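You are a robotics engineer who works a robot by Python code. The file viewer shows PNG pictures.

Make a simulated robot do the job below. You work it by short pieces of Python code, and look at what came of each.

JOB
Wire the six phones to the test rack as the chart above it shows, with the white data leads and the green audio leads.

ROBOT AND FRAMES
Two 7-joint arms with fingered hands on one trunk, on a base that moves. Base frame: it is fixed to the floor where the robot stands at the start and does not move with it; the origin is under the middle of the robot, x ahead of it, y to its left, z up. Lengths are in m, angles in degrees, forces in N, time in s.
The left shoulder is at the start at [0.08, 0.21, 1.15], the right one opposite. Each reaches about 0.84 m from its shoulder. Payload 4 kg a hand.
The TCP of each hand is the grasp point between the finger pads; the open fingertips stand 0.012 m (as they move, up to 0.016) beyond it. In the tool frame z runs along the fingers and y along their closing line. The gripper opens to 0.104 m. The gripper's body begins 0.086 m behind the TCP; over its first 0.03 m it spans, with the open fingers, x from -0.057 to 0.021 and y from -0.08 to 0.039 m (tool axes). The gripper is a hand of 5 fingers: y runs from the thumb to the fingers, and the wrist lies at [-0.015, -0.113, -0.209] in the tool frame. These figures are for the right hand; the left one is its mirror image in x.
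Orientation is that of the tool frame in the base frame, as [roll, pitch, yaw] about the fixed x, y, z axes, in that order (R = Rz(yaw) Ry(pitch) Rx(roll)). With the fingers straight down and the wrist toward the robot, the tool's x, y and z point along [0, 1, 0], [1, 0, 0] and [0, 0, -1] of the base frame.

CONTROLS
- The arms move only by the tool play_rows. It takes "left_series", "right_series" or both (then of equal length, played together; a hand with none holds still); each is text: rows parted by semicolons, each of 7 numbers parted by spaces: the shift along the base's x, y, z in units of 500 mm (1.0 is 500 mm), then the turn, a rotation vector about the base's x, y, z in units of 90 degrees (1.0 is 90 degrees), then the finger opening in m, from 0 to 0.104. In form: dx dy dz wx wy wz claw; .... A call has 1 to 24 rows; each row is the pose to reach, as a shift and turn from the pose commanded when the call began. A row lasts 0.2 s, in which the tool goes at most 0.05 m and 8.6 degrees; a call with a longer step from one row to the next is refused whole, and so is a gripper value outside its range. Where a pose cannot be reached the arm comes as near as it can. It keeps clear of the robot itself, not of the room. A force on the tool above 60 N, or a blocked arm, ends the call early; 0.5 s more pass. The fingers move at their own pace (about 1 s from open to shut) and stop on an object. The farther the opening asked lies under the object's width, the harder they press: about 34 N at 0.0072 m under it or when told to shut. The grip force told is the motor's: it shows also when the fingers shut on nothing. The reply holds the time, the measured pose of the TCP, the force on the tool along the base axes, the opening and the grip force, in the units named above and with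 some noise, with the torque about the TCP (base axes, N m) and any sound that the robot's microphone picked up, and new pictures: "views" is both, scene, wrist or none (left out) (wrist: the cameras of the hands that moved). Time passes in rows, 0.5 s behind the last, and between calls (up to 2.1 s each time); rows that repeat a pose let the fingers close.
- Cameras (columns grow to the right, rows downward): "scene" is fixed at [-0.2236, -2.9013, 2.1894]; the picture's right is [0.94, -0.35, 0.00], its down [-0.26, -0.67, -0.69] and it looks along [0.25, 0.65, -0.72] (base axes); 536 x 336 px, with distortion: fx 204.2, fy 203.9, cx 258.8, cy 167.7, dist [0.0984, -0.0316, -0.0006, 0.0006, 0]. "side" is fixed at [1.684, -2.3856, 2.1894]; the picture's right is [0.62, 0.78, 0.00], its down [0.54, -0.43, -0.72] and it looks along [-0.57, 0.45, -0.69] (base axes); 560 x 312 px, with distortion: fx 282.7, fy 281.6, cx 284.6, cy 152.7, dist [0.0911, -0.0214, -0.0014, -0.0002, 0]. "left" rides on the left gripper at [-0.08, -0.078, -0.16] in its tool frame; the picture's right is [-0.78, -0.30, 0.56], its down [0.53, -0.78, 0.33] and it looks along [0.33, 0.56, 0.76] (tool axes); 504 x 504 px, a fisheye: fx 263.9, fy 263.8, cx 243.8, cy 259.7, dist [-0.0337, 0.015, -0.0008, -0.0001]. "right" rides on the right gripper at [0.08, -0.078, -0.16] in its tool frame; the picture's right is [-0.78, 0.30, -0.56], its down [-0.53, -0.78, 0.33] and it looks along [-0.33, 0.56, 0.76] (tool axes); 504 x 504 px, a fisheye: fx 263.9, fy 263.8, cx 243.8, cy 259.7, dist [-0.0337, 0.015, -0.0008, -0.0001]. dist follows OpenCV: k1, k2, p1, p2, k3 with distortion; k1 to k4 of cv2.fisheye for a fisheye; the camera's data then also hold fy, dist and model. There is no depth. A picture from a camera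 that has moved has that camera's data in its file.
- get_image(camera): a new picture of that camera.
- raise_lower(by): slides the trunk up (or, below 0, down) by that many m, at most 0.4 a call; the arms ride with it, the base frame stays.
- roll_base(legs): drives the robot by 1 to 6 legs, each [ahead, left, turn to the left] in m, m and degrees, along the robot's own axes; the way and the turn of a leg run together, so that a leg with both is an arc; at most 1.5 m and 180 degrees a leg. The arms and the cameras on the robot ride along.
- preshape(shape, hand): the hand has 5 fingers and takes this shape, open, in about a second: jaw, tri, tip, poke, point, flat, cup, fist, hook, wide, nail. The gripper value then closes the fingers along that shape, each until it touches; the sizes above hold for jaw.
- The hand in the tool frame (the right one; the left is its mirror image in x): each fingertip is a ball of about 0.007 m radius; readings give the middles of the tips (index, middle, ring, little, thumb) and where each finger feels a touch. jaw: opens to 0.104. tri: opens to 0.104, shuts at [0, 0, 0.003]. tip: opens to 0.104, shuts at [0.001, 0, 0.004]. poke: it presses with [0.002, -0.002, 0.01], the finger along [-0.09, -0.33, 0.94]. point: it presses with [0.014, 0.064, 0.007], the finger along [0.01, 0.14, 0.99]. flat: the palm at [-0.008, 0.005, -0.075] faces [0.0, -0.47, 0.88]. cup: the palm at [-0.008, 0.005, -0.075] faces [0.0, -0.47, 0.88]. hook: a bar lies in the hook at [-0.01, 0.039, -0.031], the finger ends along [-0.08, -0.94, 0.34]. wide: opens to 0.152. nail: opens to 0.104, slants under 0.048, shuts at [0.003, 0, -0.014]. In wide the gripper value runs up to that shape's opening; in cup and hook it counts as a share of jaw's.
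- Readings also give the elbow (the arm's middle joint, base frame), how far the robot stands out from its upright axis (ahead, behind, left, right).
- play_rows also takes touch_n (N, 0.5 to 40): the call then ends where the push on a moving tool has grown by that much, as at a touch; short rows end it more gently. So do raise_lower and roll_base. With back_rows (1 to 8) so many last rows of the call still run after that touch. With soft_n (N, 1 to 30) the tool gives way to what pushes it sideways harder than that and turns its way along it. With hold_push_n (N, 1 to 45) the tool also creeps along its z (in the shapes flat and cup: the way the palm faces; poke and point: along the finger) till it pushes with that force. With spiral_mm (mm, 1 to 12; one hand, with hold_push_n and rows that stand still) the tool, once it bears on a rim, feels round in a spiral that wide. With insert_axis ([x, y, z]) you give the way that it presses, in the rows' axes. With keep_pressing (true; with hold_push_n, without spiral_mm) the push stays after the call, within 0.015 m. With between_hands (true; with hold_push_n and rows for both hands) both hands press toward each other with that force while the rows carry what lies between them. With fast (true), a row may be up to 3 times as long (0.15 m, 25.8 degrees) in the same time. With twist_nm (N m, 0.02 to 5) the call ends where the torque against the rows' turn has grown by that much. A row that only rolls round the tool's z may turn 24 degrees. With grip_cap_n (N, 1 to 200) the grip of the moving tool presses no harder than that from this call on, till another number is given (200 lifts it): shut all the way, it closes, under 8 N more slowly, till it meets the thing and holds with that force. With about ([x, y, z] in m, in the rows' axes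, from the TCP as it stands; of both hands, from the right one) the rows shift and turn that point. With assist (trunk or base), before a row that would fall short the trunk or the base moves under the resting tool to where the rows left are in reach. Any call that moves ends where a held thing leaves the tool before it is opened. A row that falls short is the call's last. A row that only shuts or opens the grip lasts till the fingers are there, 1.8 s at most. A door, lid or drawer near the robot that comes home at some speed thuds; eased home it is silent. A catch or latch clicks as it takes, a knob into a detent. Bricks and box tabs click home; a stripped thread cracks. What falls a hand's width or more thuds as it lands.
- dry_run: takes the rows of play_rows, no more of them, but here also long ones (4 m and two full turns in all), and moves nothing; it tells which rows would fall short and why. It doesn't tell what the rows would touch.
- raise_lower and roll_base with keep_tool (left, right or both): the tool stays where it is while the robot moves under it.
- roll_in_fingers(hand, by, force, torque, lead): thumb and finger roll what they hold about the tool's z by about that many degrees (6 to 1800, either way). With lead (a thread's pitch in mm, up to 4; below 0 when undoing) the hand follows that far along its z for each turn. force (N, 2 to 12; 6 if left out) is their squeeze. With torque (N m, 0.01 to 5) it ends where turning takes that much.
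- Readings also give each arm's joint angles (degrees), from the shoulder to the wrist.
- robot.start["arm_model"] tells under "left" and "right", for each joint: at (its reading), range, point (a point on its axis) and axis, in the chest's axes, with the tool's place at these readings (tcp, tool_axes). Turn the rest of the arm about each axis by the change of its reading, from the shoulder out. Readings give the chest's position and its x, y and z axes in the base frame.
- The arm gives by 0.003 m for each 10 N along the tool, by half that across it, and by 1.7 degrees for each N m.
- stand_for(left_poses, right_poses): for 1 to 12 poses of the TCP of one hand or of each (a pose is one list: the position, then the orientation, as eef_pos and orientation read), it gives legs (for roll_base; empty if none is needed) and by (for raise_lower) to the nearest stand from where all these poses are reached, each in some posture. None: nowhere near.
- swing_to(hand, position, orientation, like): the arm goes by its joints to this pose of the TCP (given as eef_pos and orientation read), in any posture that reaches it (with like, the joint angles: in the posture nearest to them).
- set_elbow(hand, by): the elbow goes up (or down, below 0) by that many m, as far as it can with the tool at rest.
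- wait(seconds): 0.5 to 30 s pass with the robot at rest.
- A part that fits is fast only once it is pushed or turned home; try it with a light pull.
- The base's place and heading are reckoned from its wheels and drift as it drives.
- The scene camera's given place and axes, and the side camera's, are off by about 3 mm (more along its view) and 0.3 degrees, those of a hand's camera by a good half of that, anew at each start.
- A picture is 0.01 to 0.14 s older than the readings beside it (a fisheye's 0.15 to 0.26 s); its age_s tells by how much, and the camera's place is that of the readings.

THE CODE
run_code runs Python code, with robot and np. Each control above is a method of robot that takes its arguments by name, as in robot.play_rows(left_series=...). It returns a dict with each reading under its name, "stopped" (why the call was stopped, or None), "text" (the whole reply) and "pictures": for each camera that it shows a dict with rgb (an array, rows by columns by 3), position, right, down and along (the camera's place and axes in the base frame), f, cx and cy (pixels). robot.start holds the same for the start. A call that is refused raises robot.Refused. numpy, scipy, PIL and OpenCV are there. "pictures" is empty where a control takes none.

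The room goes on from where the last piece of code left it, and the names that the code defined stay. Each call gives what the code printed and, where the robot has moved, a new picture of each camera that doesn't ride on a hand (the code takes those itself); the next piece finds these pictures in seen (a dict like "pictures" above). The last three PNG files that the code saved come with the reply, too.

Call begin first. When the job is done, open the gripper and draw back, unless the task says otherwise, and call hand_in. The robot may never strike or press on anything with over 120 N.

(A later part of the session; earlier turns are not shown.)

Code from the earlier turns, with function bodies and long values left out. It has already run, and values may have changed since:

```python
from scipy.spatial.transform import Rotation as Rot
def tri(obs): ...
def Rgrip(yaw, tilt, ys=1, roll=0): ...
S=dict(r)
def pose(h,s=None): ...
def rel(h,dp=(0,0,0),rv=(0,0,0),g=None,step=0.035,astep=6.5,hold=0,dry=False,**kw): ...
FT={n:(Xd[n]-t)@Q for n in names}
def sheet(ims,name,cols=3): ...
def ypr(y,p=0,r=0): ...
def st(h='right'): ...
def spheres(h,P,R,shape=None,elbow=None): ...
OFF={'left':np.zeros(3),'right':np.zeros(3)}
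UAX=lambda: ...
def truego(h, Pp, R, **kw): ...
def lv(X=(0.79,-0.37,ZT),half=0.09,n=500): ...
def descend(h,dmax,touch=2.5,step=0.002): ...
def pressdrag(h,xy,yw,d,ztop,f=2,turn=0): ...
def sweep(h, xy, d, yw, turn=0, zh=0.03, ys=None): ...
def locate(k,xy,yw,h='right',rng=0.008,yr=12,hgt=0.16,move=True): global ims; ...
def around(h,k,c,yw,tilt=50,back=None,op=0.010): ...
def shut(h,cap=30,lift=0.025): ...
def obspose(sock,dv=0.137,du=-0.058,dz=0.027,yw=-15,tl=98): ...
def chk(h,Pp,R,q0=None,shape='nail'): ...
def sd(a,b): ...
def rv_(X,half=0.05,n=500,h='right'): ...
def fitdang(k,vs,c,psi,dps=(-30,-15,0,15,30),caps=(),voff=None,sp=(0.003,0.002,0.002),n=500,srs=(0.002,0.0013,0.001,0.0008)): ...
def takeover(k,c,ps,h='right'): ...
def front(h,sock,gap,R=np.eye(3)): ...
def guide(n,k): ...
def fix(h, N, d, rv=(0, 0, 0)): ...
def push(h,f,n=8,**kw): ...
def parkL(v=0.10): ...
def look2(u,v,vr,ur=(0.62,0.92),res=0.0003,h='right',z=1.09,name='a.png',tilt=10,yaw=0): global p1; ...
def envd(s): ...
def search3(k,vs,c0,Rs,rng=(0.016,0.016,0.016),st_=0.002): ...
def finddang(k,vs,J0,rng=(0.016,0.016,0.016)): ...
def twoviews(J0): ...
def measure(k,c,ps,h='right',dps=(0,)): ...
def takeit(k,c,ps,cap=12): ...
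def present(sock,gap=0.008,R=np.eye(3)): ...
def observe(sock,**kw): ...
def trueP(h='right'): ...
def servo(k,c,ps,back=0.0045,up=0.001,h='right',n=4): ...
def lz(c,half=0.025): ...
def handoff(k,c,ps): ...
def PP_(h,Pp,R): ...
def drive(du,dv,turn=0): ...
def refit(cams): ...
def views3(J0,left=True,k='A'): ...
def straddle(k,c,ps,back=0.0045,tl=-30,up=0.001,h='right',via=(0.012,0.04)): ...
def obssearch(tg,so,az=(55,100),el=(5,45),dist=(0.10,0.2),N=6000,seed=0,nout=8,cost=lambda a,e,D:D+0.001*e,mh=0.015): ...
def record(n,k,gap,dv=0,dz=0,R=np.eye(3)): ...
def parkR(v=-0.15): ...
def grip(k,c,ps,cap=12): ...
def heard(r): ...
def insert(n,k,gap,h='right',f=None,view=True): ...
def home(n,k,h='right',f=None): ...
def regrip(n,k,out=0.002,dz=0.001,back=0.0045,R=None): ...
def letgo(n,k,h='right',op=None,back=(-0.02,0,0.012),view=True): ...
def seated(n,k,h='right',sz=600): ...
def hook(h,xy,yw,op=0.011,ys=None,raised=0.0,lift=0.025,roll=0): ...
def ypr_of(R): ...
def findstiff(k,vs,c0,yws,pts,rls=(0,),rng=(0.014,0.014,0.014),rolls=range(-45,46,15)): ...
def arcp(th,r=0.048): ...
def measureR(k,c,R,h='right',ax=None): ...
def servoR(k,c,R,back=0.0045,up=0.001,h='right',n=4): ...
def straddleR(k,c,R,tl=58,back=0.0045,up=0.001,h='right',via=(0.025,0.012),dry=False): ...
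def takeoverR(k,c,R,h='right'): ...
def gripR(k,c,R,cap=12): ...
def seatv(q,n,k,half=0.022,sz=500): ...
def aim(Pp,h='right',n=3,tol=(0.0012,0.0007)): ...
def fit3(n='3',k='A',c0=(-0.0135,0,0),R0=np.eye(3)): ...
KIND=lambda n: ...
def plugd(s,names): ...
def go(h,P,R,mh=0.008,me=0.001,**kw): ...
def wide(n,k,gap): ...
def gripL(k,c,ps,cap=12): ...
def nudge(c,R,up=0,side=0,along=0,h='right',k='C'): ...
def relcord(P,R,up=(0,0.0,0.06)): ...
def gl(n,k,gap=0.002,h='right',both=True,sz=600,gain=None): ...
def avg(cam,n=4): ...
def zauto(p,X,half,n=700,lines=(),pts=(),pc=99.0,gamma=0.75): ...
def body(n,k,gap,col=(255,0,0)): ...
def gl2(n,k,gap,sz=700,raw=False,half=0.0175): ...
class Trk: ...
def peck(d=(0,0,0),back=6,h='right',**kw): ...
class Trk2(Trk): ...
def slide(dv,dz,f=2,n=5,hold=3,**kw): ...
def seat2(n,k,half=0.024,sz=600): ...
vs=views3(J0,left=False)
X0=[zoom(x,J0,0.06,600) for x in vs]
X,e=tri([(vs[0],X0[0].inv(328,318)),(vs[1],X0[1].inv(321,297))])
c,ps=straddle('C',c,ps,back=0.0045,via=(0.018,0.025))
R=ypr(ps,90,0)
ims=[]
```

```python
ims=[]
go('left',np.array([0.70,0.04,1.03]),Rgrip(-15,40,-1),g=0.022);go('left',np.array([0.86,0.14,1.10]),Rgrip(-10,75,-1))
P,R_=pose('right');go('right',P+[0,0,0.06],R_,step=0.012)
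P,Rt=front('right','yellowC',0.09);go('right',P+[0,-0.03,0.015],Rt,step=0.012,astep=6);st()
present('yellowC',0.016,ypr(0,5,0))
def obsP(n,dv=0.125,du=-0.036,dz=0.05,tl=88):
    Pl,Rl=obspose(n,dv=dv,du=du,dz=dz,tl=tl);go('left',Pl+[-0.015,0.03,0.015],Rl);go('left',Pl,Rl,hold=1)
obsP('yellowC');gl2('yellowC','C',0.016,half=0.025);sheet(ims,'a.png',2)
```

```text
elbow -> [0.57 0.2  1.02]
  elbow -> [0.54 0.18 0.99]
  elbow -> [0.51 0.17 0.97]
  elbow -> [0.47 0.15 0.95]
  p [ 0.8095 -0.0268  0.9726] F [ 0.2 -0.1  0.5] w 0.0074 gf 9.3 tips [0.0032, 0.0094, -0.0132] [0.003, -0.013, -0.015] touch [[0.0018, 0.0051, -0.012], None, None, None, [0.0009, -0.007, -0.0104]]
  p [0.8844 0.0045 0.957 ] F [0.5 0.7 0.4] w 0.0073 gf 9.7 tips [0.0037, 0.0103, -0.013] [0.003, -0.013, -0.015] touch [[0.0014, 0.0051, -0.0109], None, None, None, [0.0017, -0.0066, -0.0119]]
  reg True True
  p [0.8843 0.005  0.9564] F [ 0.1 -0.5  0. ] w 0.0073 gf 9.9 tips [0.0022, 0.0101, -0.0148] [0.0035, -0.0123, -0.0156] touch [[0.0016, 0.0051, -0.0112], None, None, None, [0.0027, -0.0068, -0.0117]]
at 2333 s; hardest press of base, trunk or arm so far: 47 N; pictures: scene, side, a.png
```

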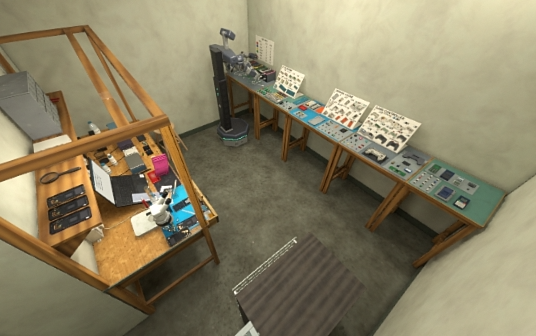

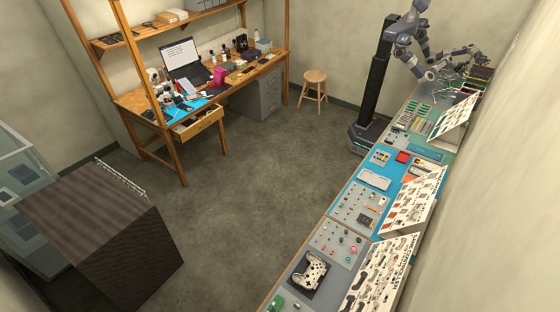

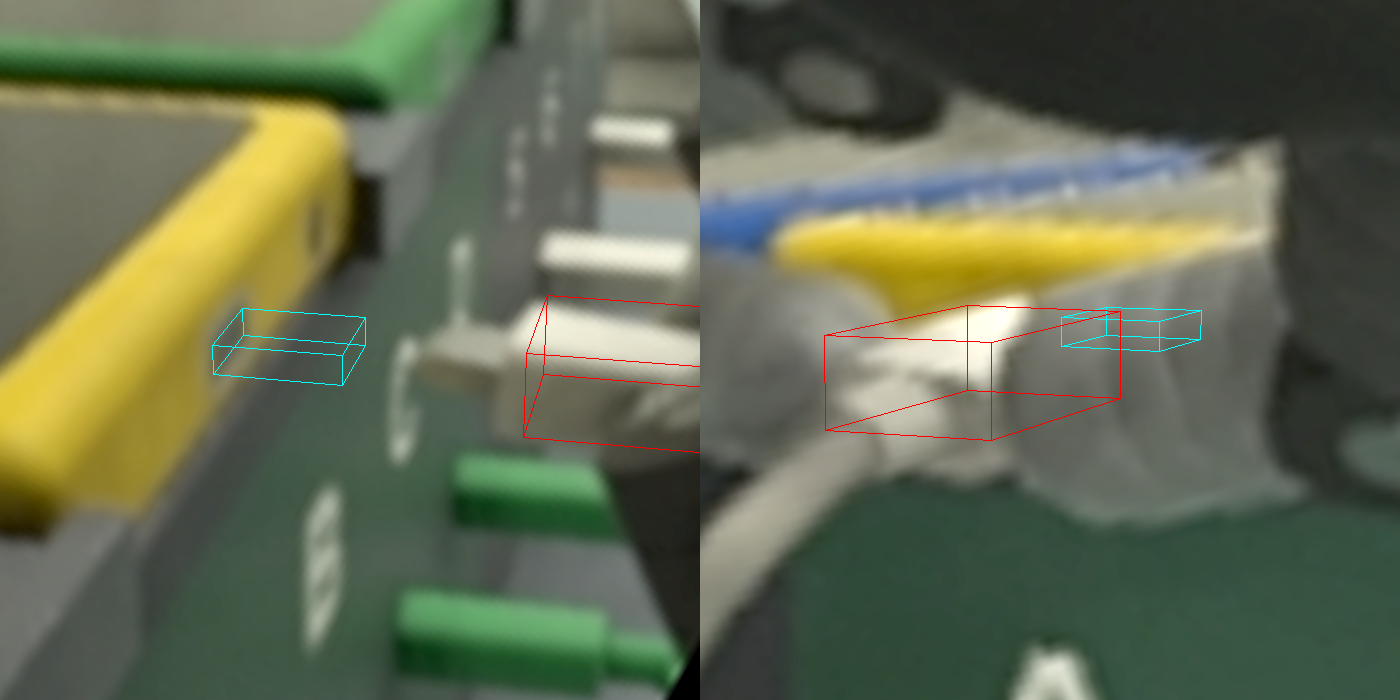

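```python
ims=[]
def hands(): return round(float(sd(spheres('right',*pose('right')),spheres('left',*pose('left')))),3)
print(hands())
fix('right',FT['yellowC']+[-0.014,-0.0005,0.001],(6,0.5,-1),(0,8.5,0));print(hands());gl2('yellowC','C',0.008,raw=True);sheet(ims,'a.png',2)
```

```text
0.047
0.031
  reg True True
  p [0.8878 0.0059 0.9589] F [-0.2  0.1 -0.4] w 0.0073 gf 9.9 tips [0.0036, 0.0103, -0.0128] [0.0025, -0.0131, -0.0143] touch [[0.0009, 0.0053, -0.0097], None, None, None, [0.0022, -0.0069, -0.0127]]
at 2335 s; hardest press of base, trunk or arm so far: 47 N; pictures: scene, side, a.png
```

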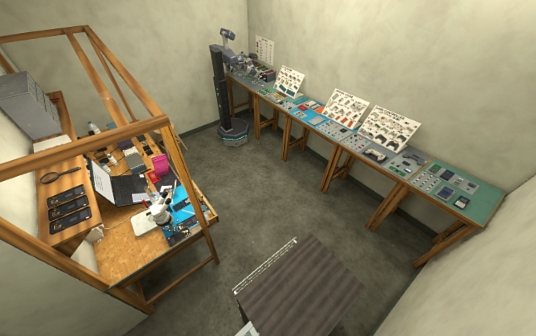

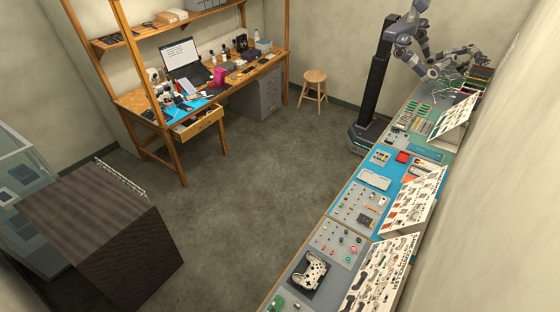

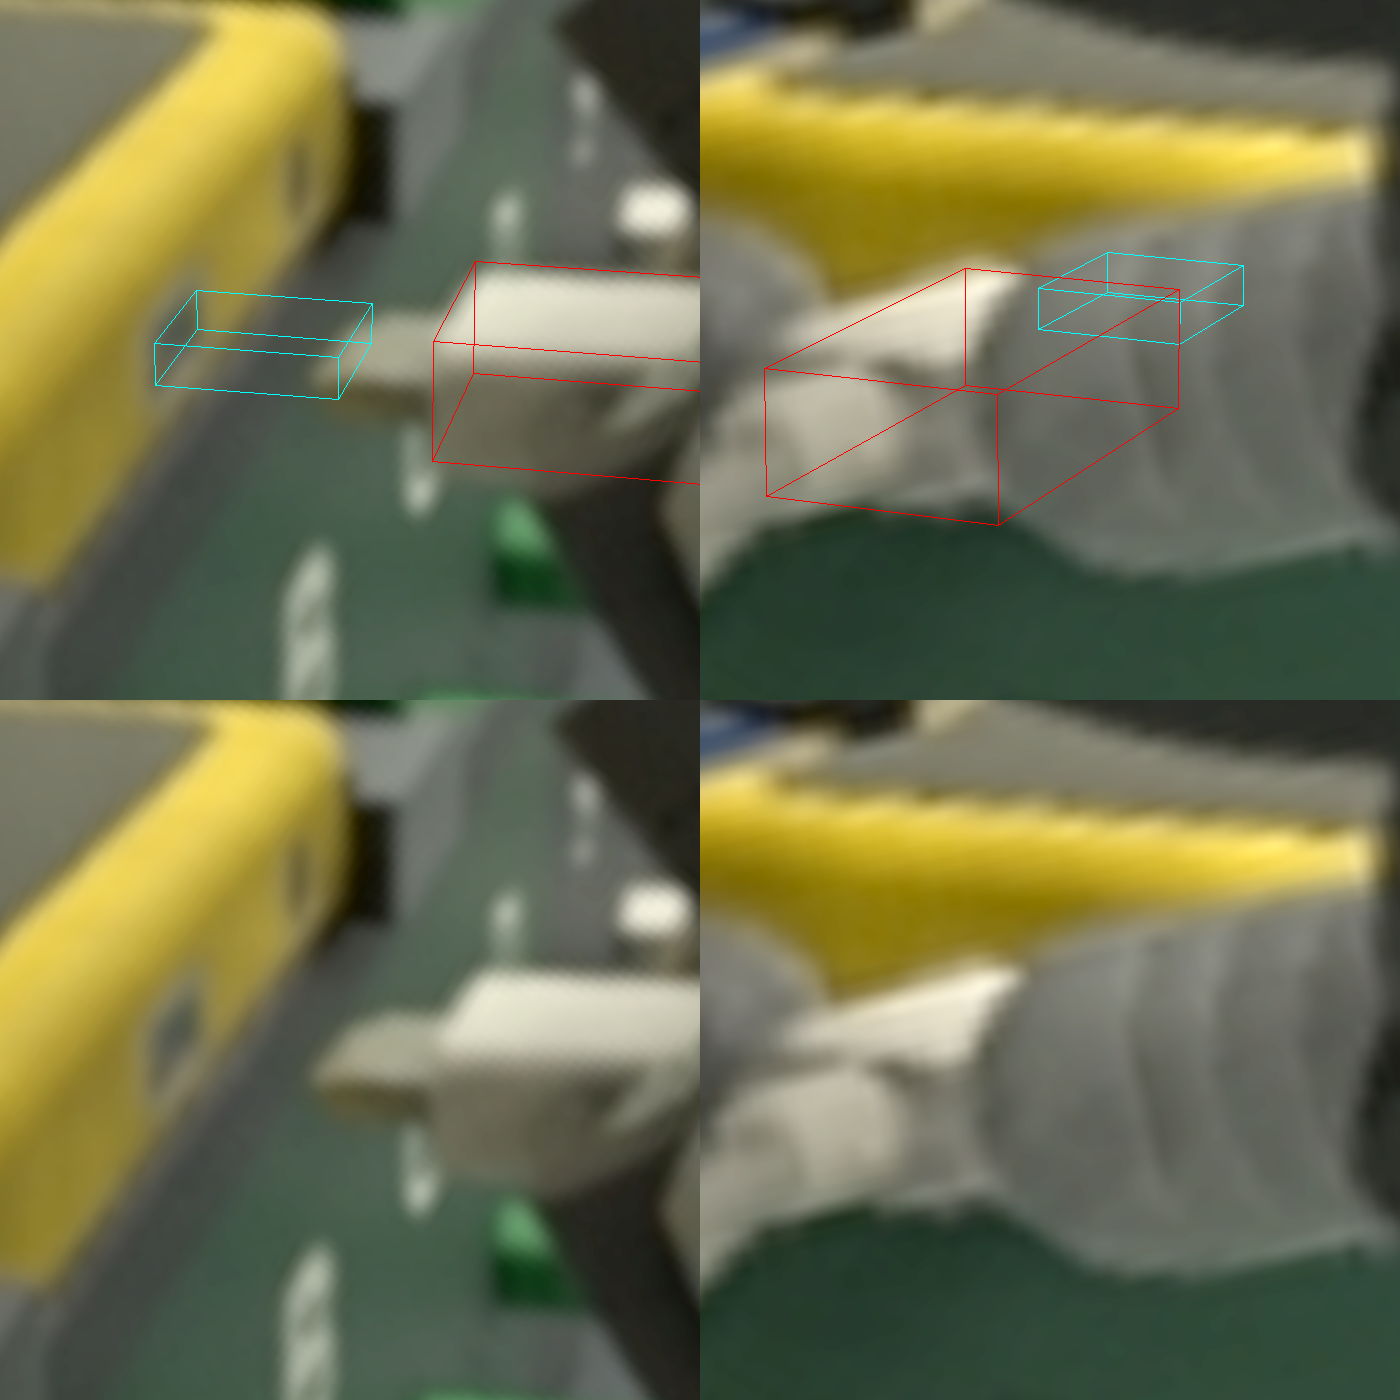

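```python
import inspect
st()
gl2('yellowC','C',0.008)
```

```text
s2 (u, v, s=2)
warp (p, P)
ortho (p, o, eu, ev, ur, vr, res, grid=None, name=None)
fk (h, q, full=False)
sd (a, b)
rayp (p, uv)
hitp (p, uv, z)
rod (a, t)
fkj (h, q)
ik (h, P, R, q0, it=60, mar=3)
Rgrip (yaw, tilt, ys=1, roll=0)
upd (r)
b2w (P)
w2b (P)
pose (h, s=None)
rowstr (dp, rv, g)
rel (h, dp=(0, 0, 0), rv=(0, 0, 0), g=None, step=0.035, astep=6.5, hold=0, dry=False, **kw)
goto (h, P=None, R=None, **kw)
swing (h, P, R, like=None)
tob (p)
pic (c)
chest ()
info (h)
ikb (h, P, R, q0=None, **kw)
fkb (h, q)
hull (h, q)
pathchk (h, q1, q0=None)
swingq (h, q1, n=1)
campose (h, cam, R)
shot (c, w=0.6)
face (p, u0, vr, zr, res, name=None, gain=1, grid=None, gamma=1)
top (p, z0, vr, ur, res, name=None, grid=None, gain=1)
px (p, X)
gray (a)
patch (p, X, hv, hz, res=0.00025)
tsize (n)
match (p, X, T, sr=16, res=0.00025)
invis (p, X, m=12)
adj (p, x, y=array([0., 0., 0., 0., 0., 0.]))
BA (views, OB, x0=array([0., 0., 0., 0., 0., 0.]))
reframe (yaw, t)
xf (p, yaw, t)
zoom (p, X, half=0.03, n=500, lines=(), pts=(), gain=1.2, gamma=0.8, up=(0, 0, 1), ticks=False)
sheet (ims, name, cols=3)
T (Z, obs)
ypr (y, p=0, r=0)
boxl (c, R, x0, x1, w, h, col)
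cyll (c, R, x0, x1, d, col)
wire (k, c, R)
register (p, sr=16, maxd=0.33, verbose=True, wide=False)
tipsw (h='right', tool=None)
settle (h, P, R, tol=0.0005, n=3)
tch (h='right')
Rfwd (yaw, pitch, roll=0)
go (h, P, R, mh=0.008, me=0.001, **kw)
look ()
st (h='right')
zl (h='right', half=0.025, n=500)
f (z)
map_coordinates (input, coordinates, output=None, order=3, mode='constant', cval=0.0, prefilter=True)
gaussian_filter1d (input, sigma, axis=-1, order=0, output=None, mode='reflect', cval=0.0, truncate=4.0, *, radius=None)
samples (k, c, R, o, dims=None)
capdist (o, X, caps)
chan (p, k)
fitplug (k, views, c, R, sp=(0.003, 0.003, 0.003), sa=(10, 10, 10), caps=(), dims=None, srs=(0.002, 0.0015, 0.001, 0.0008, 0.0007), voff=None, verbose=True, usem=True)
showfit (k, views, c, R, half=0.025, n=500, dots=True)
seen_ok (p, c)
tipavg (h, n=3)
fcaps (h, tool, t=None)
yawof (R)
onTable (k, xy)
findplug (k, p, xy, yw, h='right', rng=0.008, yr=12, zs=0.001, verbose=True)
coarse (k, p, c, Rs, axes, rng, caps=(), st_=0.001)
hover (k, xy, yw, ys=1, h='right', back=0.001, op=0.01, zh=0.02)
pickN (k, xy, yw, ys=1, h='right', back=0.001, op=0.01, cap=4, lift=0.02, doit=True)
closeN (h='right', cap=4, lift=0.02)
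sethold (h, k, c, R, tool)
held (h, tool=None)
track (h='right', p=None, others=(), sa=(6, 6, 5), sp=(0.002, 0.0015, 0.0015), show=True, wide=False, usem=True, n=500)
putdown (h='right', op=0.023)
rot (h, rv_deg, pt, **kw)
bestik (h, P, R, base, seeds)
calib (views, fitmount=True, sr=40)
spheres (h, P, R, shape=None, elbow=None)
envd (s)
clear (h, P, R, n=8, verbose=True)
_chan (p, k)
nose (k, c, R)
two (k, c, R, h='right', sa=(5, 5, 5), sp=(0.002, 0.002, 0.002), starts=None, n=500, half=0.025, vs=None)
survey (h, cam, yaw=0, tilt=5, ys=None)
score (k, views, c, R, caps=())
multifit (k, views, c, R, starts, caps=(), verbose=True, **kw)
center (k, c, Rp, back, h='right', n=3, tol=(0.001, 0.0012))
camRtool (h)
segd (a, b, s)
findobs (h, tgt, others, az=(60, 110), el=(0, 30), dist=(0.12, 0.26), N=3000, zmin=0.035, mh=0.02, seed=0, top_=80, seeds=None, nout=3)
scrpts (sg)
scredges (p, sr, sg=None)
edgeres (q, X, N, U)
align (h, sock, gap, rotate=True, off=(0, 0), n=2, tol=0.0004, verbose=True)
peek (h='right', n=500, half=0.03)
UAX ()
giverpose (g, H, Rp, back=0.019)
takerpose (t, H, Rp, back=0.0)
sdist (a, b)
shiftp (p, d)
cageback (k)
toCage (h, k, xy, yw, ys=None, op=0.015, back=None, rng=0.008, yr=12)
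closeCage (h, cap=12, lift=0.03, push=3)
toolfor (h, c, R)
rollfit (h, rolls, p=None, n=380, sa=(8, 5, 5))
fine (h, P, R, shape, g)
pinchpt (h)
truego (h, Pp, R, **kw)
DOWN ()
f_ (k, xy)
campix (h, cam, R, X)
sockl (n, k=None, u=0.908)
side (X, half=0.02, n=500, h='right', gain=1.8, lines=())
nearest ()
grabCord (h, xy, yw, ys=None, op=0.014, cap=6, zh=0.03)
lv (X=(0.79, -0.37, 0.851), half=0.09, n=500)
pressdrag (h, xy, yw, d, ztop, f=2, turn=0)
descend (h, dmax, touch=2.5, step=0.002)
sweep (h, xy, d, yw, turn=0, zh=0.03, ys=None)
locate (k, xy, yw, h='right', rng=0.008, yr=12, hgt=0.16, move=True)
around (h, k, c, yw, tilt=50, back=None, op=0.01)
shut (h, cap=30, lift=0.025)
obspose (sock, dv=0.137, du=-0.058, dz=0.027, yw=-15, tl=98)
chk (h, Pp, R, q0=None, shape='nail')
rv_ (X, half=0.05, n=500, h='right')
fitdang (k, vs, c, psi, dps=(-30, -15, 0, 15, 30), caps=(), voff=None, sp=(0.003, 0.002, 0.002), n=500, srs=(0.002, 0.0013, 0.001, 0.0008))
measure (k, c, ps, h='right', dps=(0,))
takeover (k, c, ps, h='right')
front (h, sock, gap, R=array([[1., 0., 0.],
       [0., 1., 0.],
       [0., 0., 1.]]))
guide (n, k)
fix (h, N, d, rv=(0, 0, 0))
gl (n, k, gap=0.002, h='right', both=True, sz=600, gain=None)
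push (h, f, n=8, **kw)
parkL (v=0.1)
look2 (u, v, vr, ur=(0.62, 0.92), res=0.0003, h='right', z=1.09, name='a.png', tilt=10, yaw=0)
_envd0 (s)
hook (h, xy, yw, op=0.011, ys=None, raised=0.0, lift=0.025, roll=0)
search3 (k, vs, c0, Rs, rng=(0.016, 0.016, 0.016), st_=0.002)
finddang (k, vs, J0, rng=(0.016, 0.016, 0.016))
twoviews (J0)
straddle (k, c, ps, back=0.0045, tl=-30, up=0.001, h='right', via=(0.012, 0.04))
takeit (k, c, ps, cap=12)
present (sock, gap=0.008, R=array([[1., 0., 0.],
       [0., 1., 0.],
       [0., 0., 1.]]))
observe (sock, **kw)
trueP (h='right')
insert (n, k, gap, h='right', f=None, view=True)
letgo (n, k, h='right', op=None, back=(-0.02, 0, 0.012), view=True)
servo (k, c, ps, back=0.0045, up=0.001, h='right', n=4)
lz (c, half=0.025)
handoff (k, c, ps)
PP_ (h, Pp, R)
drive (du, dv, turn=0)
refit (cams)
_go0 (h, P, R, mh=0.008, me=0.001, **kw)
views3 (J0, left=True, k='A')
obssearch (tg, so, az=(55, 100), el=(5, 45), dist=(0.1, 0.2), N=6000, seed=0, nout=8, cost=<function <lambda> at 0x7fe41f9f2480>, mh=0.015)
record (n, k, gap, dv=0, dz=0, R=array([[1., 0., 0.],
       [0., 1., 0.],
       [0., 0., 1.]]))
parkR (v=-0.15)
grip (k, c, ps, cap=12)
heard (r)
home (n, k, h='right', f=None)
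regrip (n, k, out=0.002, dz=0.001, back=0.0045, R=None)
seated (n, k, h='right', sz=600)
arcp (th, r=0.048)
ypr_of (R)
findstiff (k, vs, c0, yws, pts, rls=(0,), rng=(0.014, 0.014, 0.014), rolls=range(-45, 46, 15))
measureR (k, c, R, h='right', ax=None)
servoR (k, c, R, back=0.0045, up=0.001, h='right', n=4)
straddleR (k, c, R, tl=58, back=0.0045, up=0.001, h='right', via=(0.025, 0.012), dry=False)
takeoverR (k, c, R, h='right')
gripR (k, c, R, cap=12)
seatv (q, n, k, half=0.022, sz=500)
aim (Pp, h='right', n=3, tol=(0.0012, 0.0007))
fit3 (n='3', k='A', c0=(-0.0135, 0, 0), R0=array([[1., 0., 0.],
       [0., 1., 0.],
       [0., 0., 1.]]))
KIND (n)
plugd (s, names)
wide (n, k, gap)
gripL (k, c, ps, cap=12)
nudge (c, R, up=0, side=0, along=0, h='right', k='C')
relcord (P, R, up=(0, 0.0, 0.06))
avg (cam, n=4)
zauto (p, X, half, n=700, lines=(), pts=(), pc=99.0, gamma=0.75)
body (n, k, gap, col=(255, 0, 0))
peck (d=(0, 0, 0), back=6, h='right', **kw)
slide (dv, dz, f=2, n=5, hold=3, **kw)
seat2 (n, k, half=0.024, sz=600)
obsP (n, dv=0.125, du=-0.036, dz=0.05, tl=88)
hands ()
  p [0.8878 0.0059 0.9589] F [-0.2  0.1 -0.4] w 0.0073 gf 9.9 tips [0.0036, 0.0103, -0.0128] [0.0025, -0.0131, -0.0143] touch [[0.0009, 0.0053, -0.0097], None, None, None, [0.0022, -0.0069, -0.0127]]
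  reg True True
  p [0.8879 0.0059 0.9589] F [-0.2  0.1 -0.3] w 0.0073 gf 10.3 tips [0.0036, 0.0103, -0.0128] [0.0025, -0.0131, -0.0143] touch [[0.0014, 0.0058, -0.0099], None, None, None, [0.0025, -0.0066, -0.0121]]
at 2336 s; hardest press of base, trunk or arm so far: 47 N; pictures: scene, side
```

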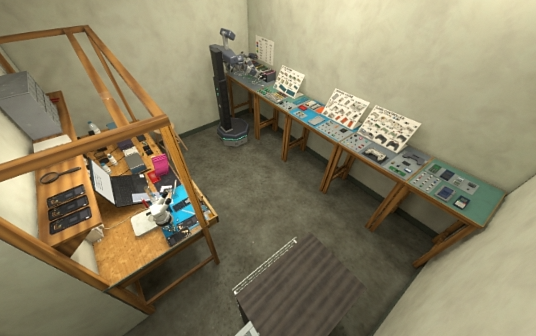

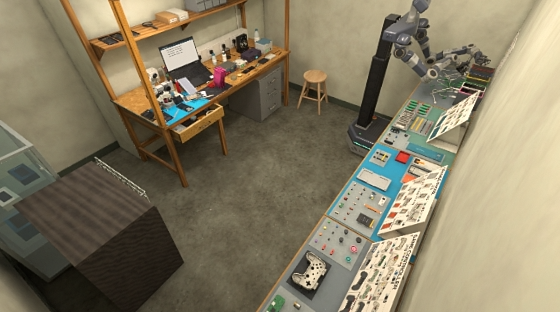

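```python
print(len(ims))
sheet(ims[-2:],'a.png',2)
```

```text
6
at 2336 s; hardest press of base, trunk or arm so far: 47 N; pictures: a.png
```

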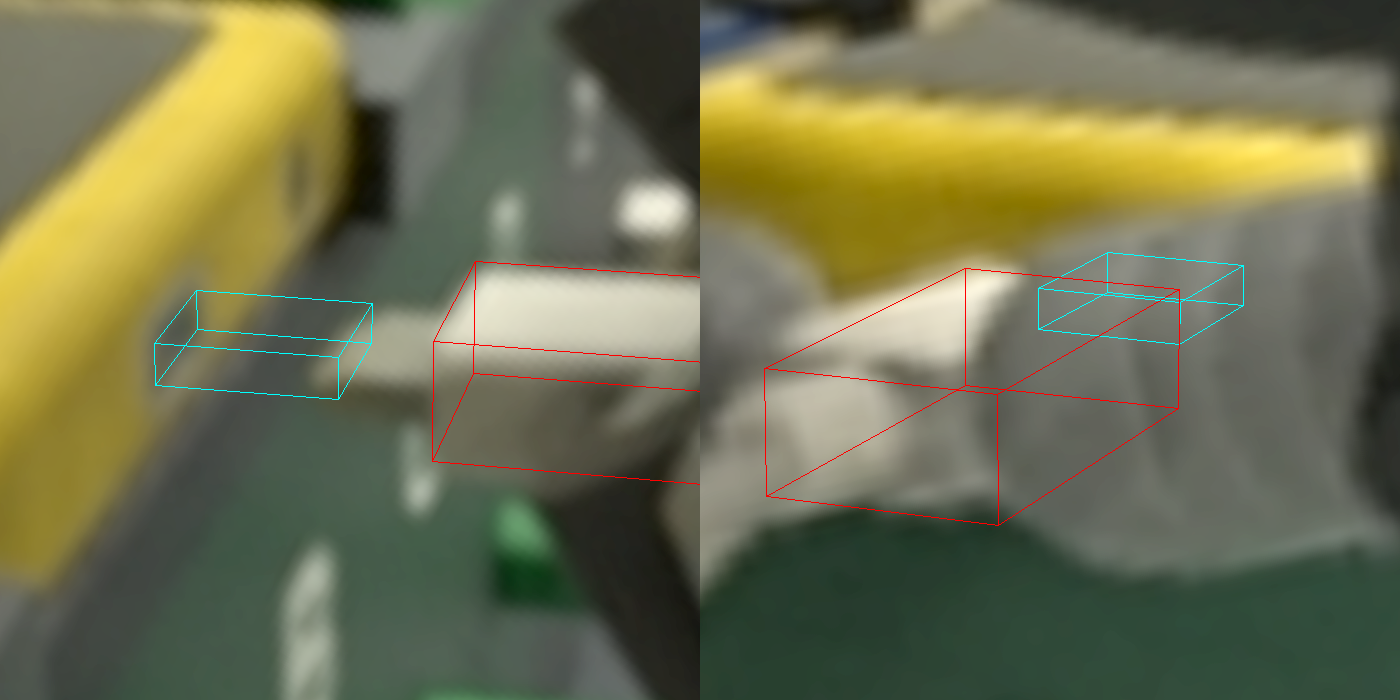

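```python
ims=[]
N=FT['yellowC']+[-0.008,0,0]
fix('right',N,(5.2,-0.4,0.5),(0,-2,0))
gl2('yellowC','C',0.002,half=0.015)
sheet(ims,'a.png',2)
```

```text
  reg True True
  p [0.8943 0.0053 0.9579] F [ 0.2 -0.3  0. ] w 0.0073 gf 10.0 tips [0.0036, 0.0103, -0.0128] [0.0025, -0.0131, -0.0143] touch [[0.0008, 0.0047, -0.0099], None, None, None, [0.0019, -0.0072, -0.0118]]
at 2338 s; hardest press of base, trunk or arm so far: 47 N; pictures: scene, side, a.png
```

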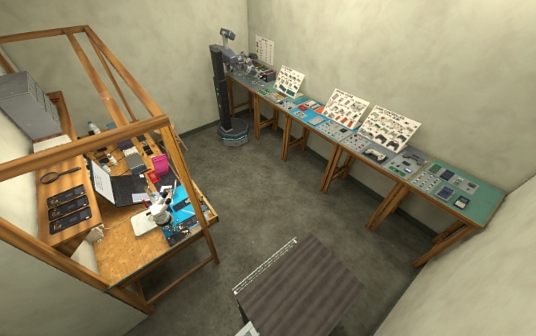

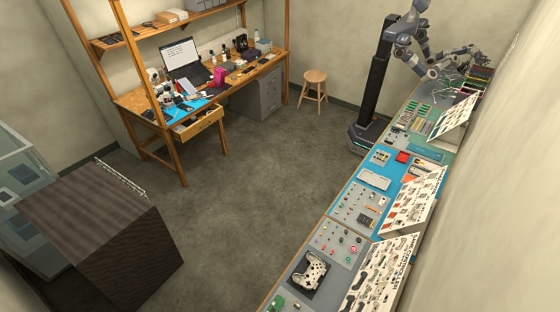

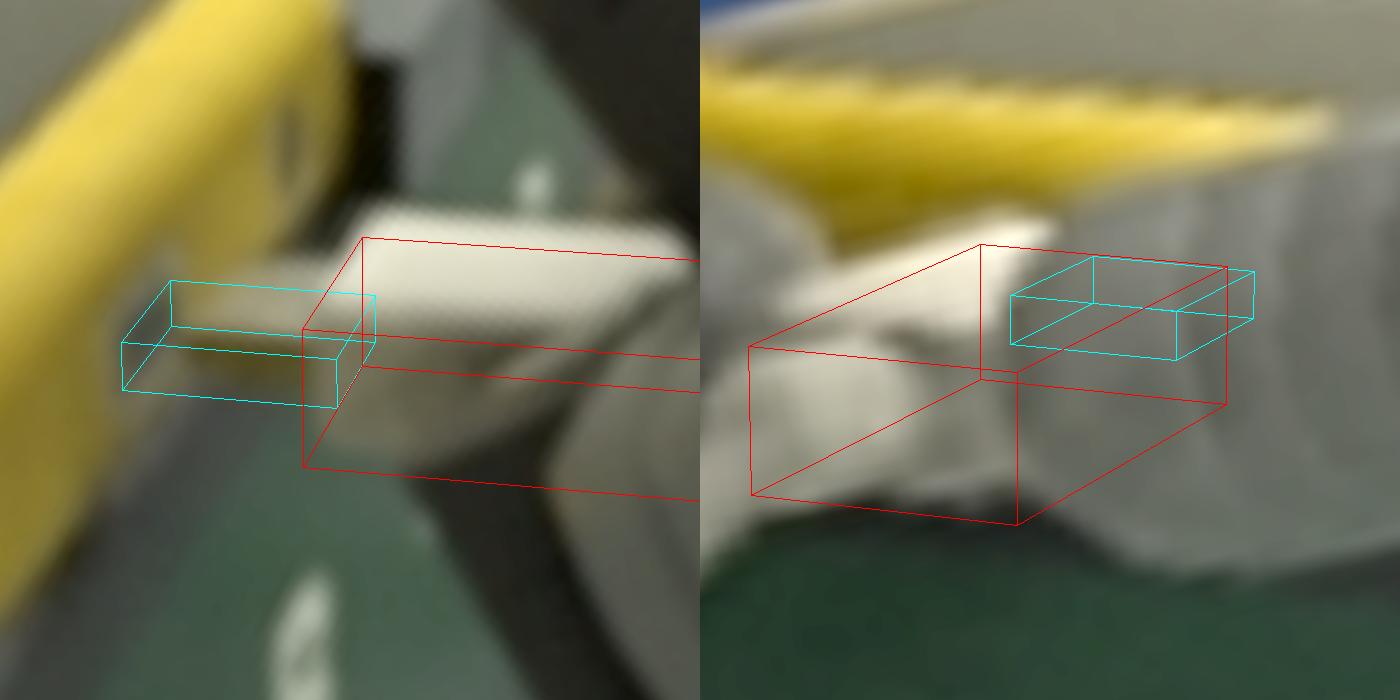

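```python
ims=[]
rel('right',np.array([0.3,0.1,-1.0])*1e-3,hold=2)
gl2('yellowC','C',0.0015,half=0.013)
sheet(ims,'a.png',2)
```

```text
reg True True
  p [0.8956 0.0036 0.9568] F [0.2 0.1 0.5] w 0.0073 gf 9.8 tips [0.0036, 0.0103, -0.0128] [0.0025, -0.0131, -0.0143] touch [[0.0013, 0.0052, -0.0097], None, None, None, [0.0018, -0.0067, -0.012]]
at 2340 s; hardest press of base, trunk or arm so far: 47 N; pictures: scene, side, a.png
```

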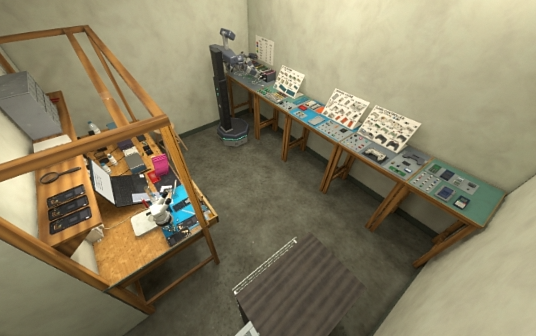

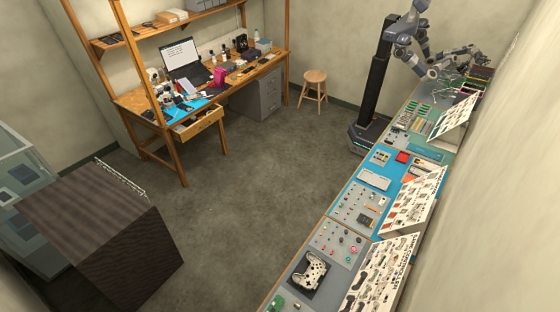

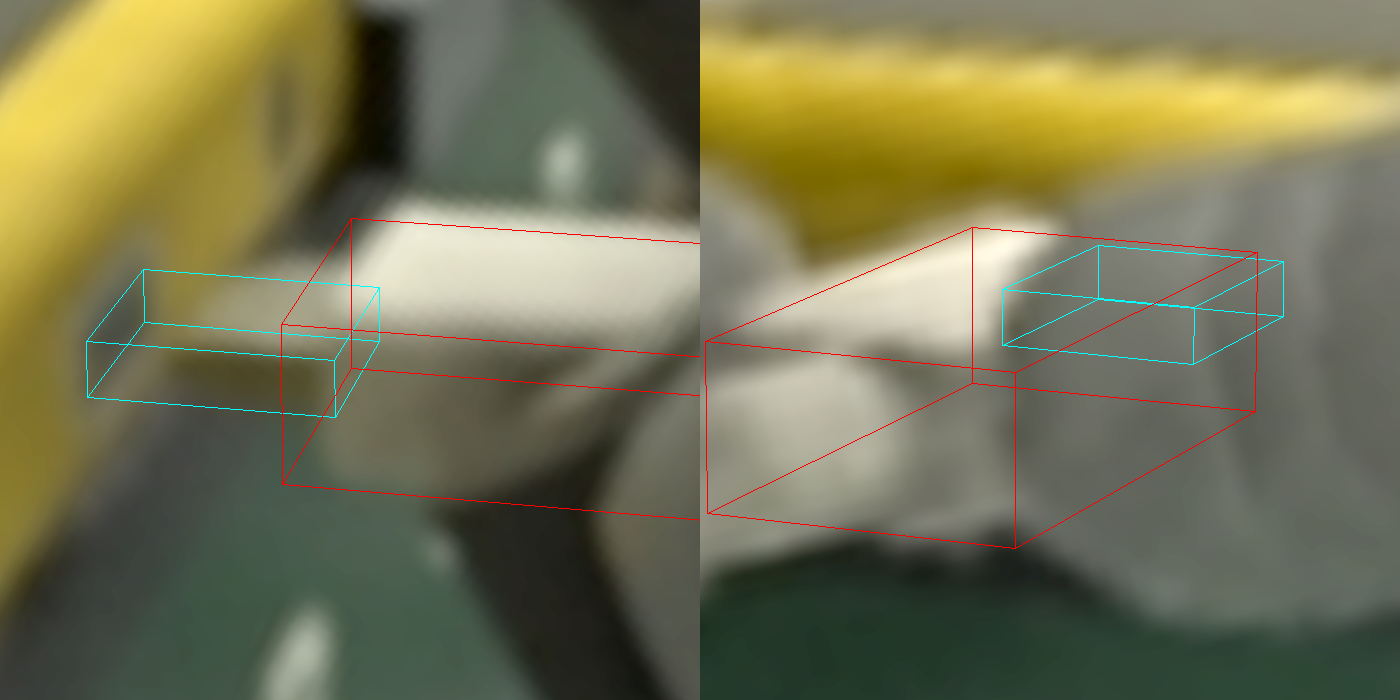

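```python
ims=[]
fix('right',FT['yellowC']+[-0.003,0,0],(0.8,0,-0.6),(0,-1,3))
gl2('yellowC','C',0.0015,half=0.013)
push('right',2,7)
gl2('yellowC','C',-0.001,half=0.013)
sheet(ims,'a.png',2)
```

```text
reg True True
  p [0.8952 0.0042 0.9564] F [ 0.5 -0.3 -0.1] w 0.0079 gf 9.7 tips [0.0031, 0.011, -0.0126] [0.0, -0.013, -0.0156] touch [[-0.0005, 0.005, -0.0095], None, None, None, [0.0002, -0.0072, -0.0106]]
  push 2 moved mm [ 2.  -1.   1.2] F [-1.1  0.3 -0.3] w 0.008 gf 10.1
  reg True True
  p [0.8972 0.0033 0.9577] F [-1.7 -0.2 -0.1] w 0.008 gf 9.9 tips [0.0031, 0.011, -0.0126] [0.0028, -0.0136, -0.0153] touch [[0.0013, 0.0054, -0.0099], None, None, None, [0.0001, -0.0073, -0.0108]]
at 2345 s; hardest press of base, trunk or arm so far: 47 N; pictures: scene, side, a.png
```

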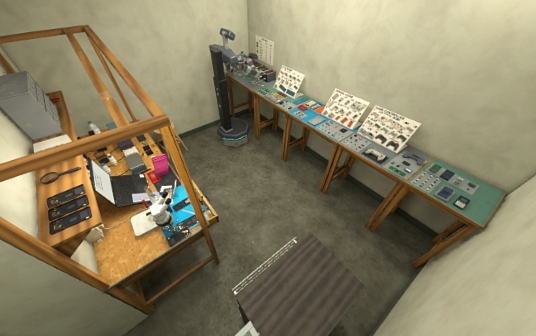

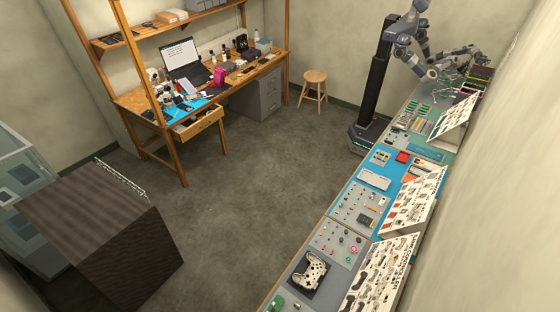

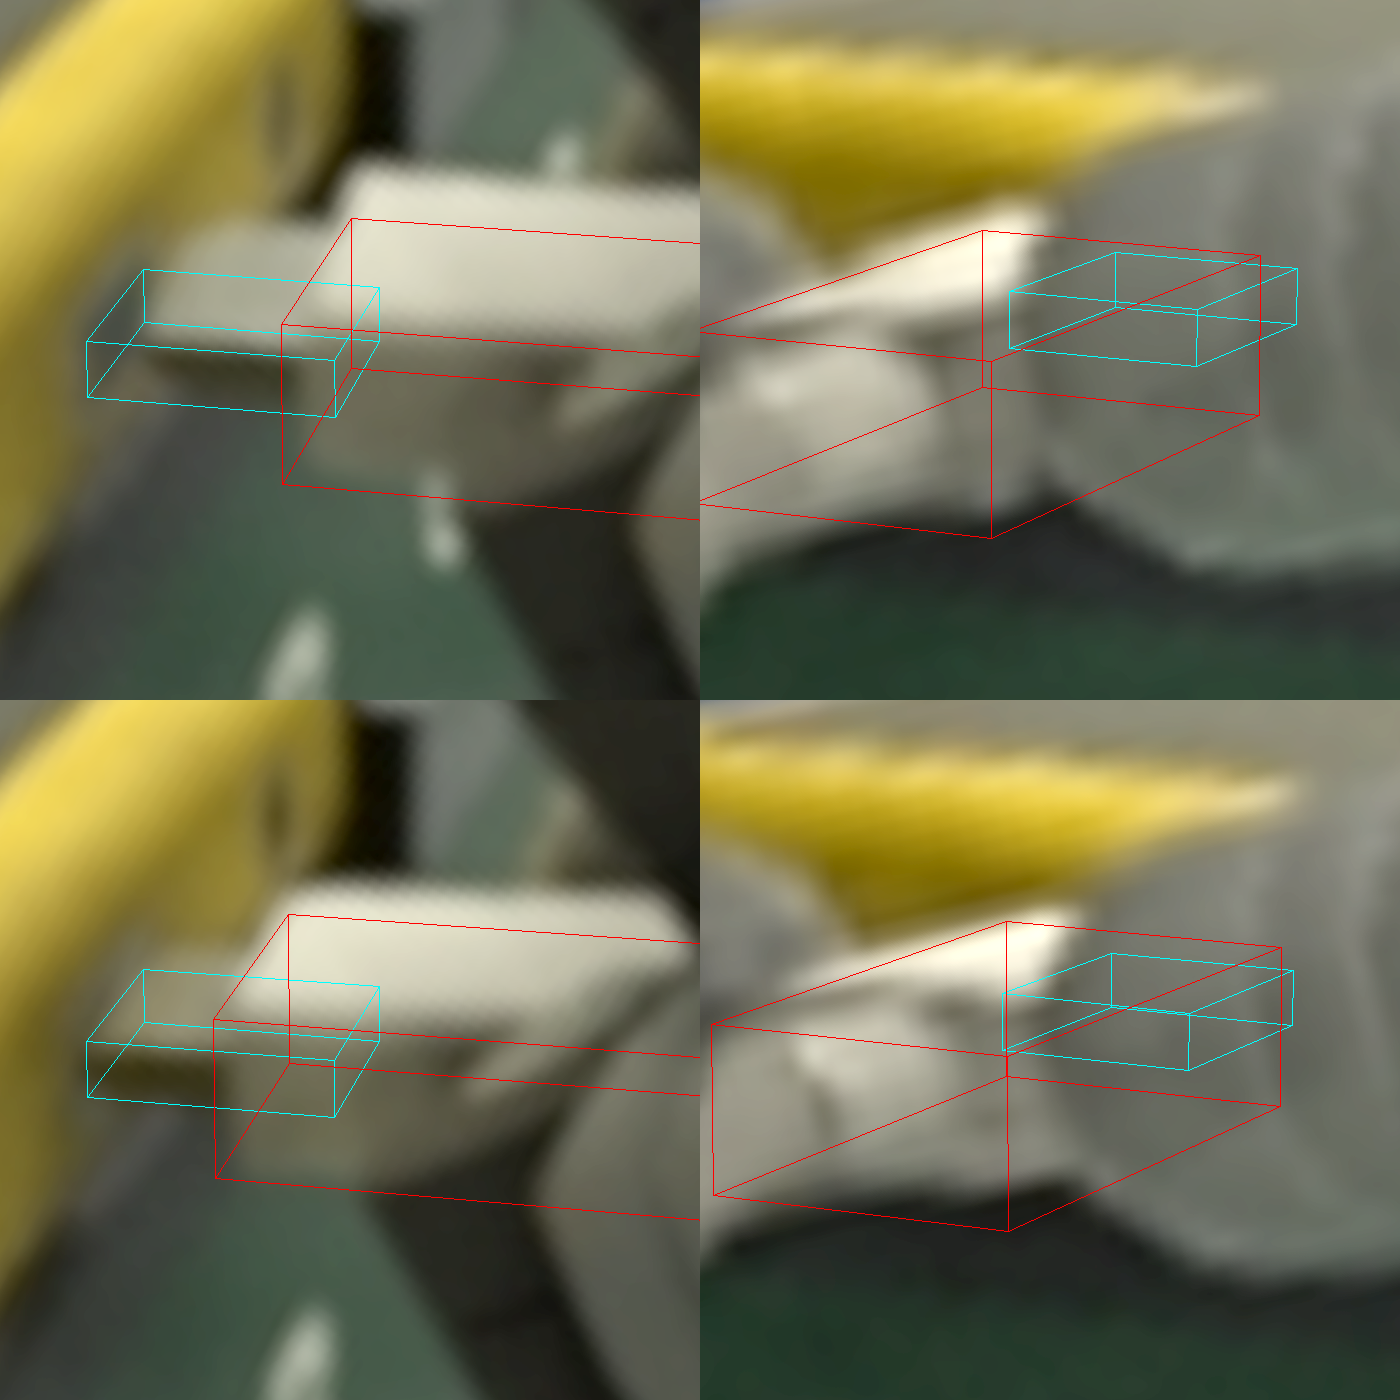

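```python
ims=[]
slide(0.1,-0.8,f=2)
gl2('yellowC','C',-0.002,half=0.013)
print(S['right_fingertips'], hands())
sheet(ims,'a.png',2)
```

```text
reg True True
  p [0.8979 0.0035 0.9584] F [-2.1 -0.2  0.3] w 0.008 gf 10.0 tips [0.0031, 0.011, -0.0126] [0.0028, -0.0136, -0.0153] touch [[0.0005, 0.0053, -0.0101], None, None, None, [0.001, -0.0068, -0.0112]]
[[0.0031, 0.011, -0.0126], [-0.007, -0.0019, -0.0586], [-0.0249, -0.0043, -0.0658], [-0.0378, -0.005, -0.0694], [0.0028, -0.0136, -0.0153]] 0.03
at 2348 s; hardest press of base, trunk or arm so far: 47 N; pictures: scene, side, a.png
```

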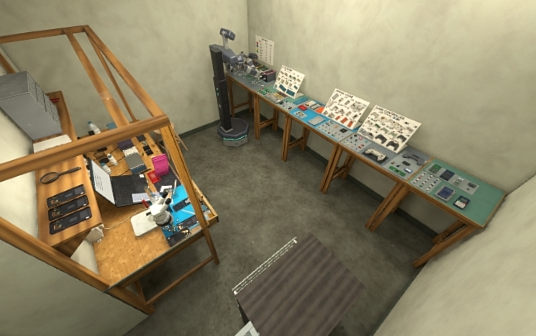

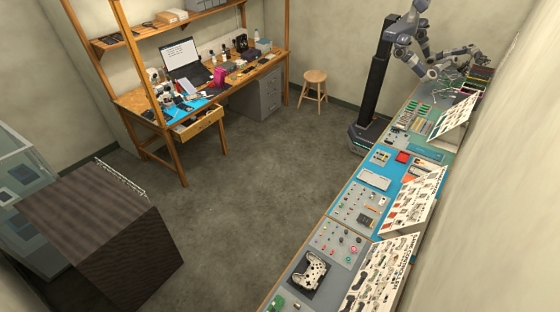

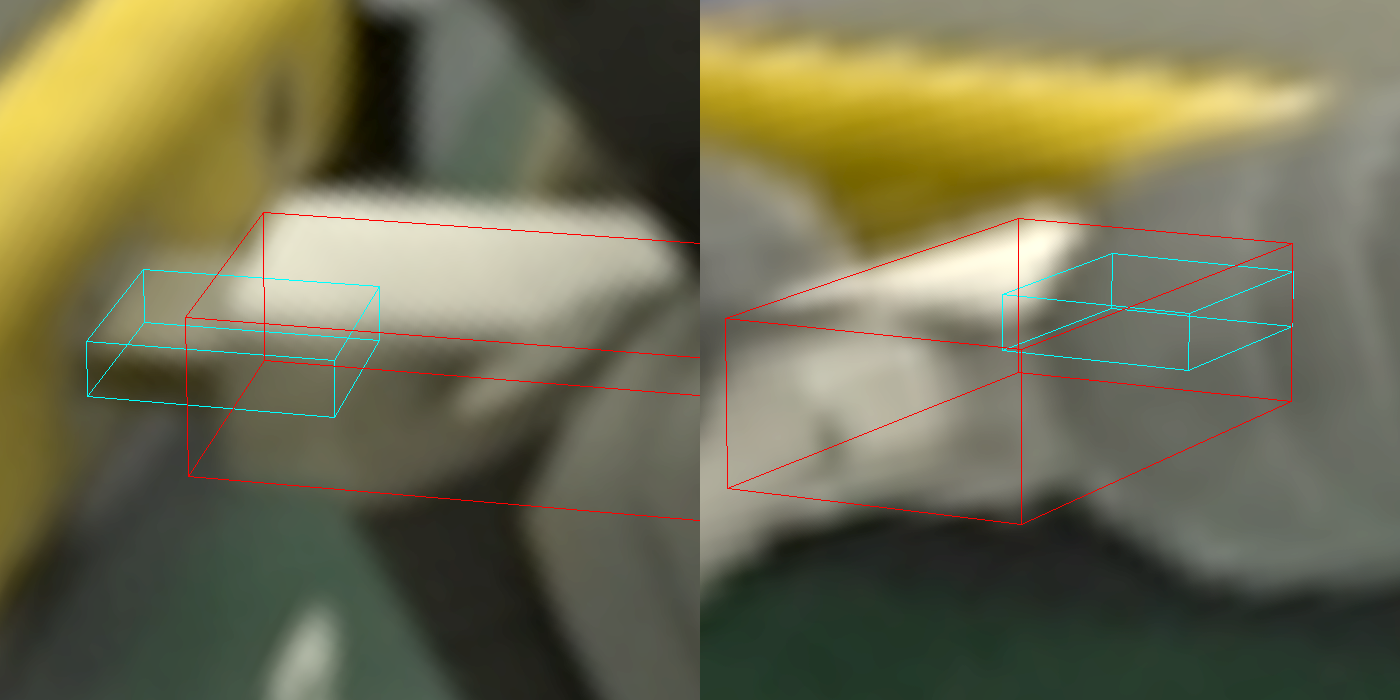

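```python
ims=[]
def slider(dv,dz,rv=(0,0,0),N=None,f=2,hold=3,n=5,**kw):
    d=np.array([0,dv,dz])*1e-3
    if np.any(rv):
        P=pose('right')[0]+OFF['right'];Q=Rot.from_rotvec(np.radians(rv)).as_matrix();d=d+(Q@(P-N)-(P-N))
    return rel('right',d,np.radians(rv),step=max(1e-5,np.linalg.norm(d)/n),hold=hold,hold_push_n=f,insert_axis=UAX(),**kw)
slider(0.8,0,(3,0,0),FT['yellowC'])
gl2('yellowC','C',-0.002,half=0.013)
sheet(ims,'a.png',2)
```

```text
reg True True
  p [0.8993 0.0056 0.9582] F [-2.5 -1.4  0.2] w 0.008 gf 9.8 tips [0.0026, 0.0096, -0.0132] [0.0028, -0.0136, -0.0153] touch [[0.0014, 0.0053, -0.0108], None, None, None, [-0.0004, -0.0069, -0.0108]]
at 2350 s; hardest press of base, trunk or arm so far: 47 N; pictures: scene, side, a.png
```

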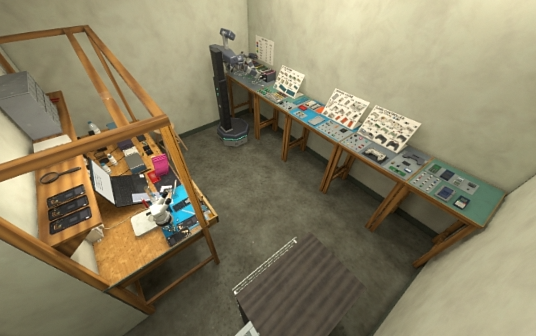

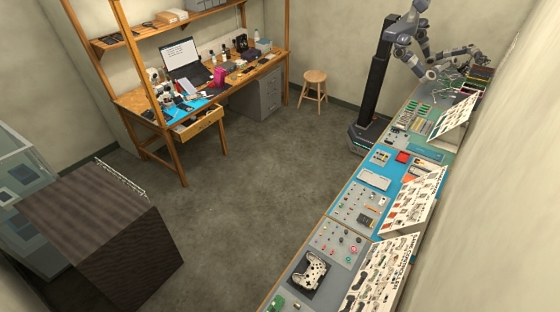

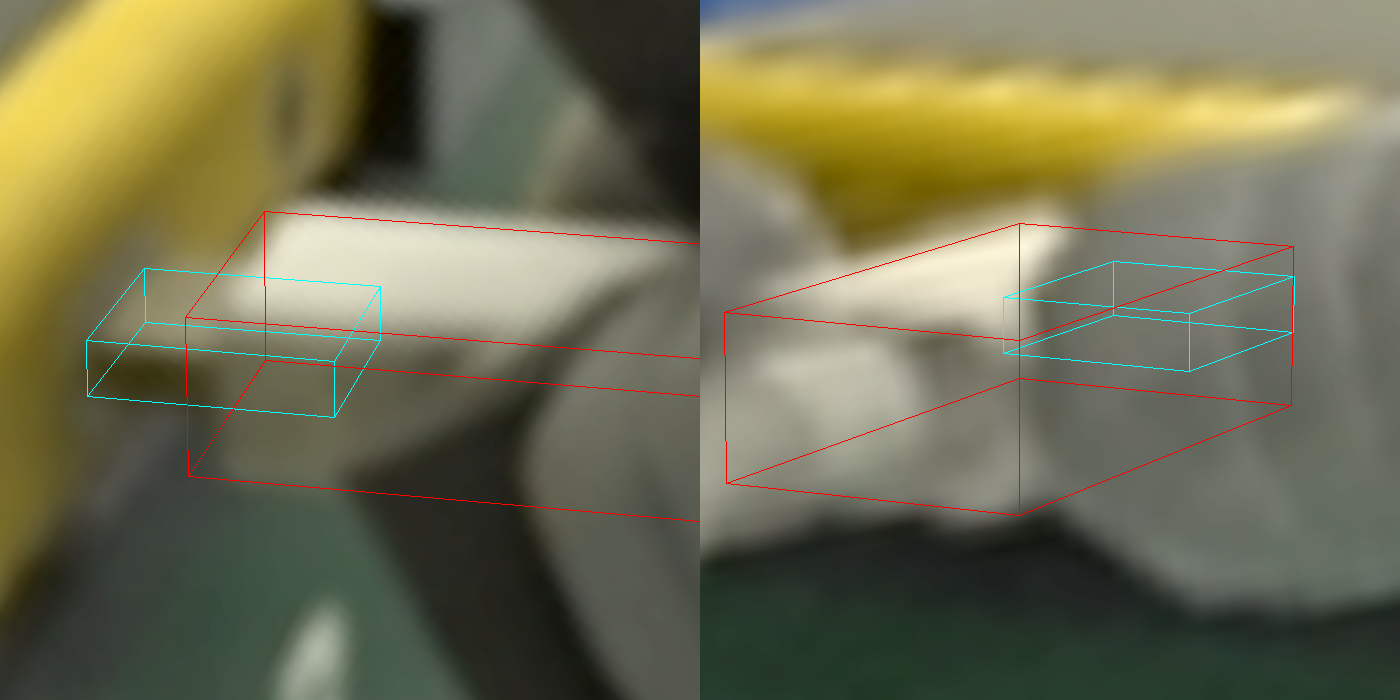

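```python
ims=[]
slide(-0.4,0,f=3.5);st()
r=push('right',5.5,6,grip_cap_n=15);print(heard(r))
gl2('yellowC','C',-0.003,half=0.013)
sheet(ims,'a.png',2)
```

```text
p [0.8994 0.0044 0.9573] F [-3.  -0.1  0.6] w 0.0082 gf 10.3 tips [0.004, 0.0101, -0.0146] [0.0044, -0.013, -0.0154] touch [[0.0022, 0.0047, -0.0109], None, None, None, [0.0022, -0.0073, -0.0117]]
  push 5.5 moved mm [ 1.7  1.4 -0.4] F [-4.3 -0.4  0.3] w 0.0078 gf 15.0
False
  reg True True
  p [0.9011 0.0057 0.9568] F [-5.6 -1.3 -0.3] w 0.0078 gf 15.0 tips [0.004, 0.0102, -0.0142] [0.0044, -0.013, -0.0154] touch [[0.0018, 0.0048, -0.012], None, None, None, [0.0017, -0.0067, -0.011]]
at 2355 s; hardest press of base, trunk or arm so far: 47 N; pictures: scene, side, a.png
```

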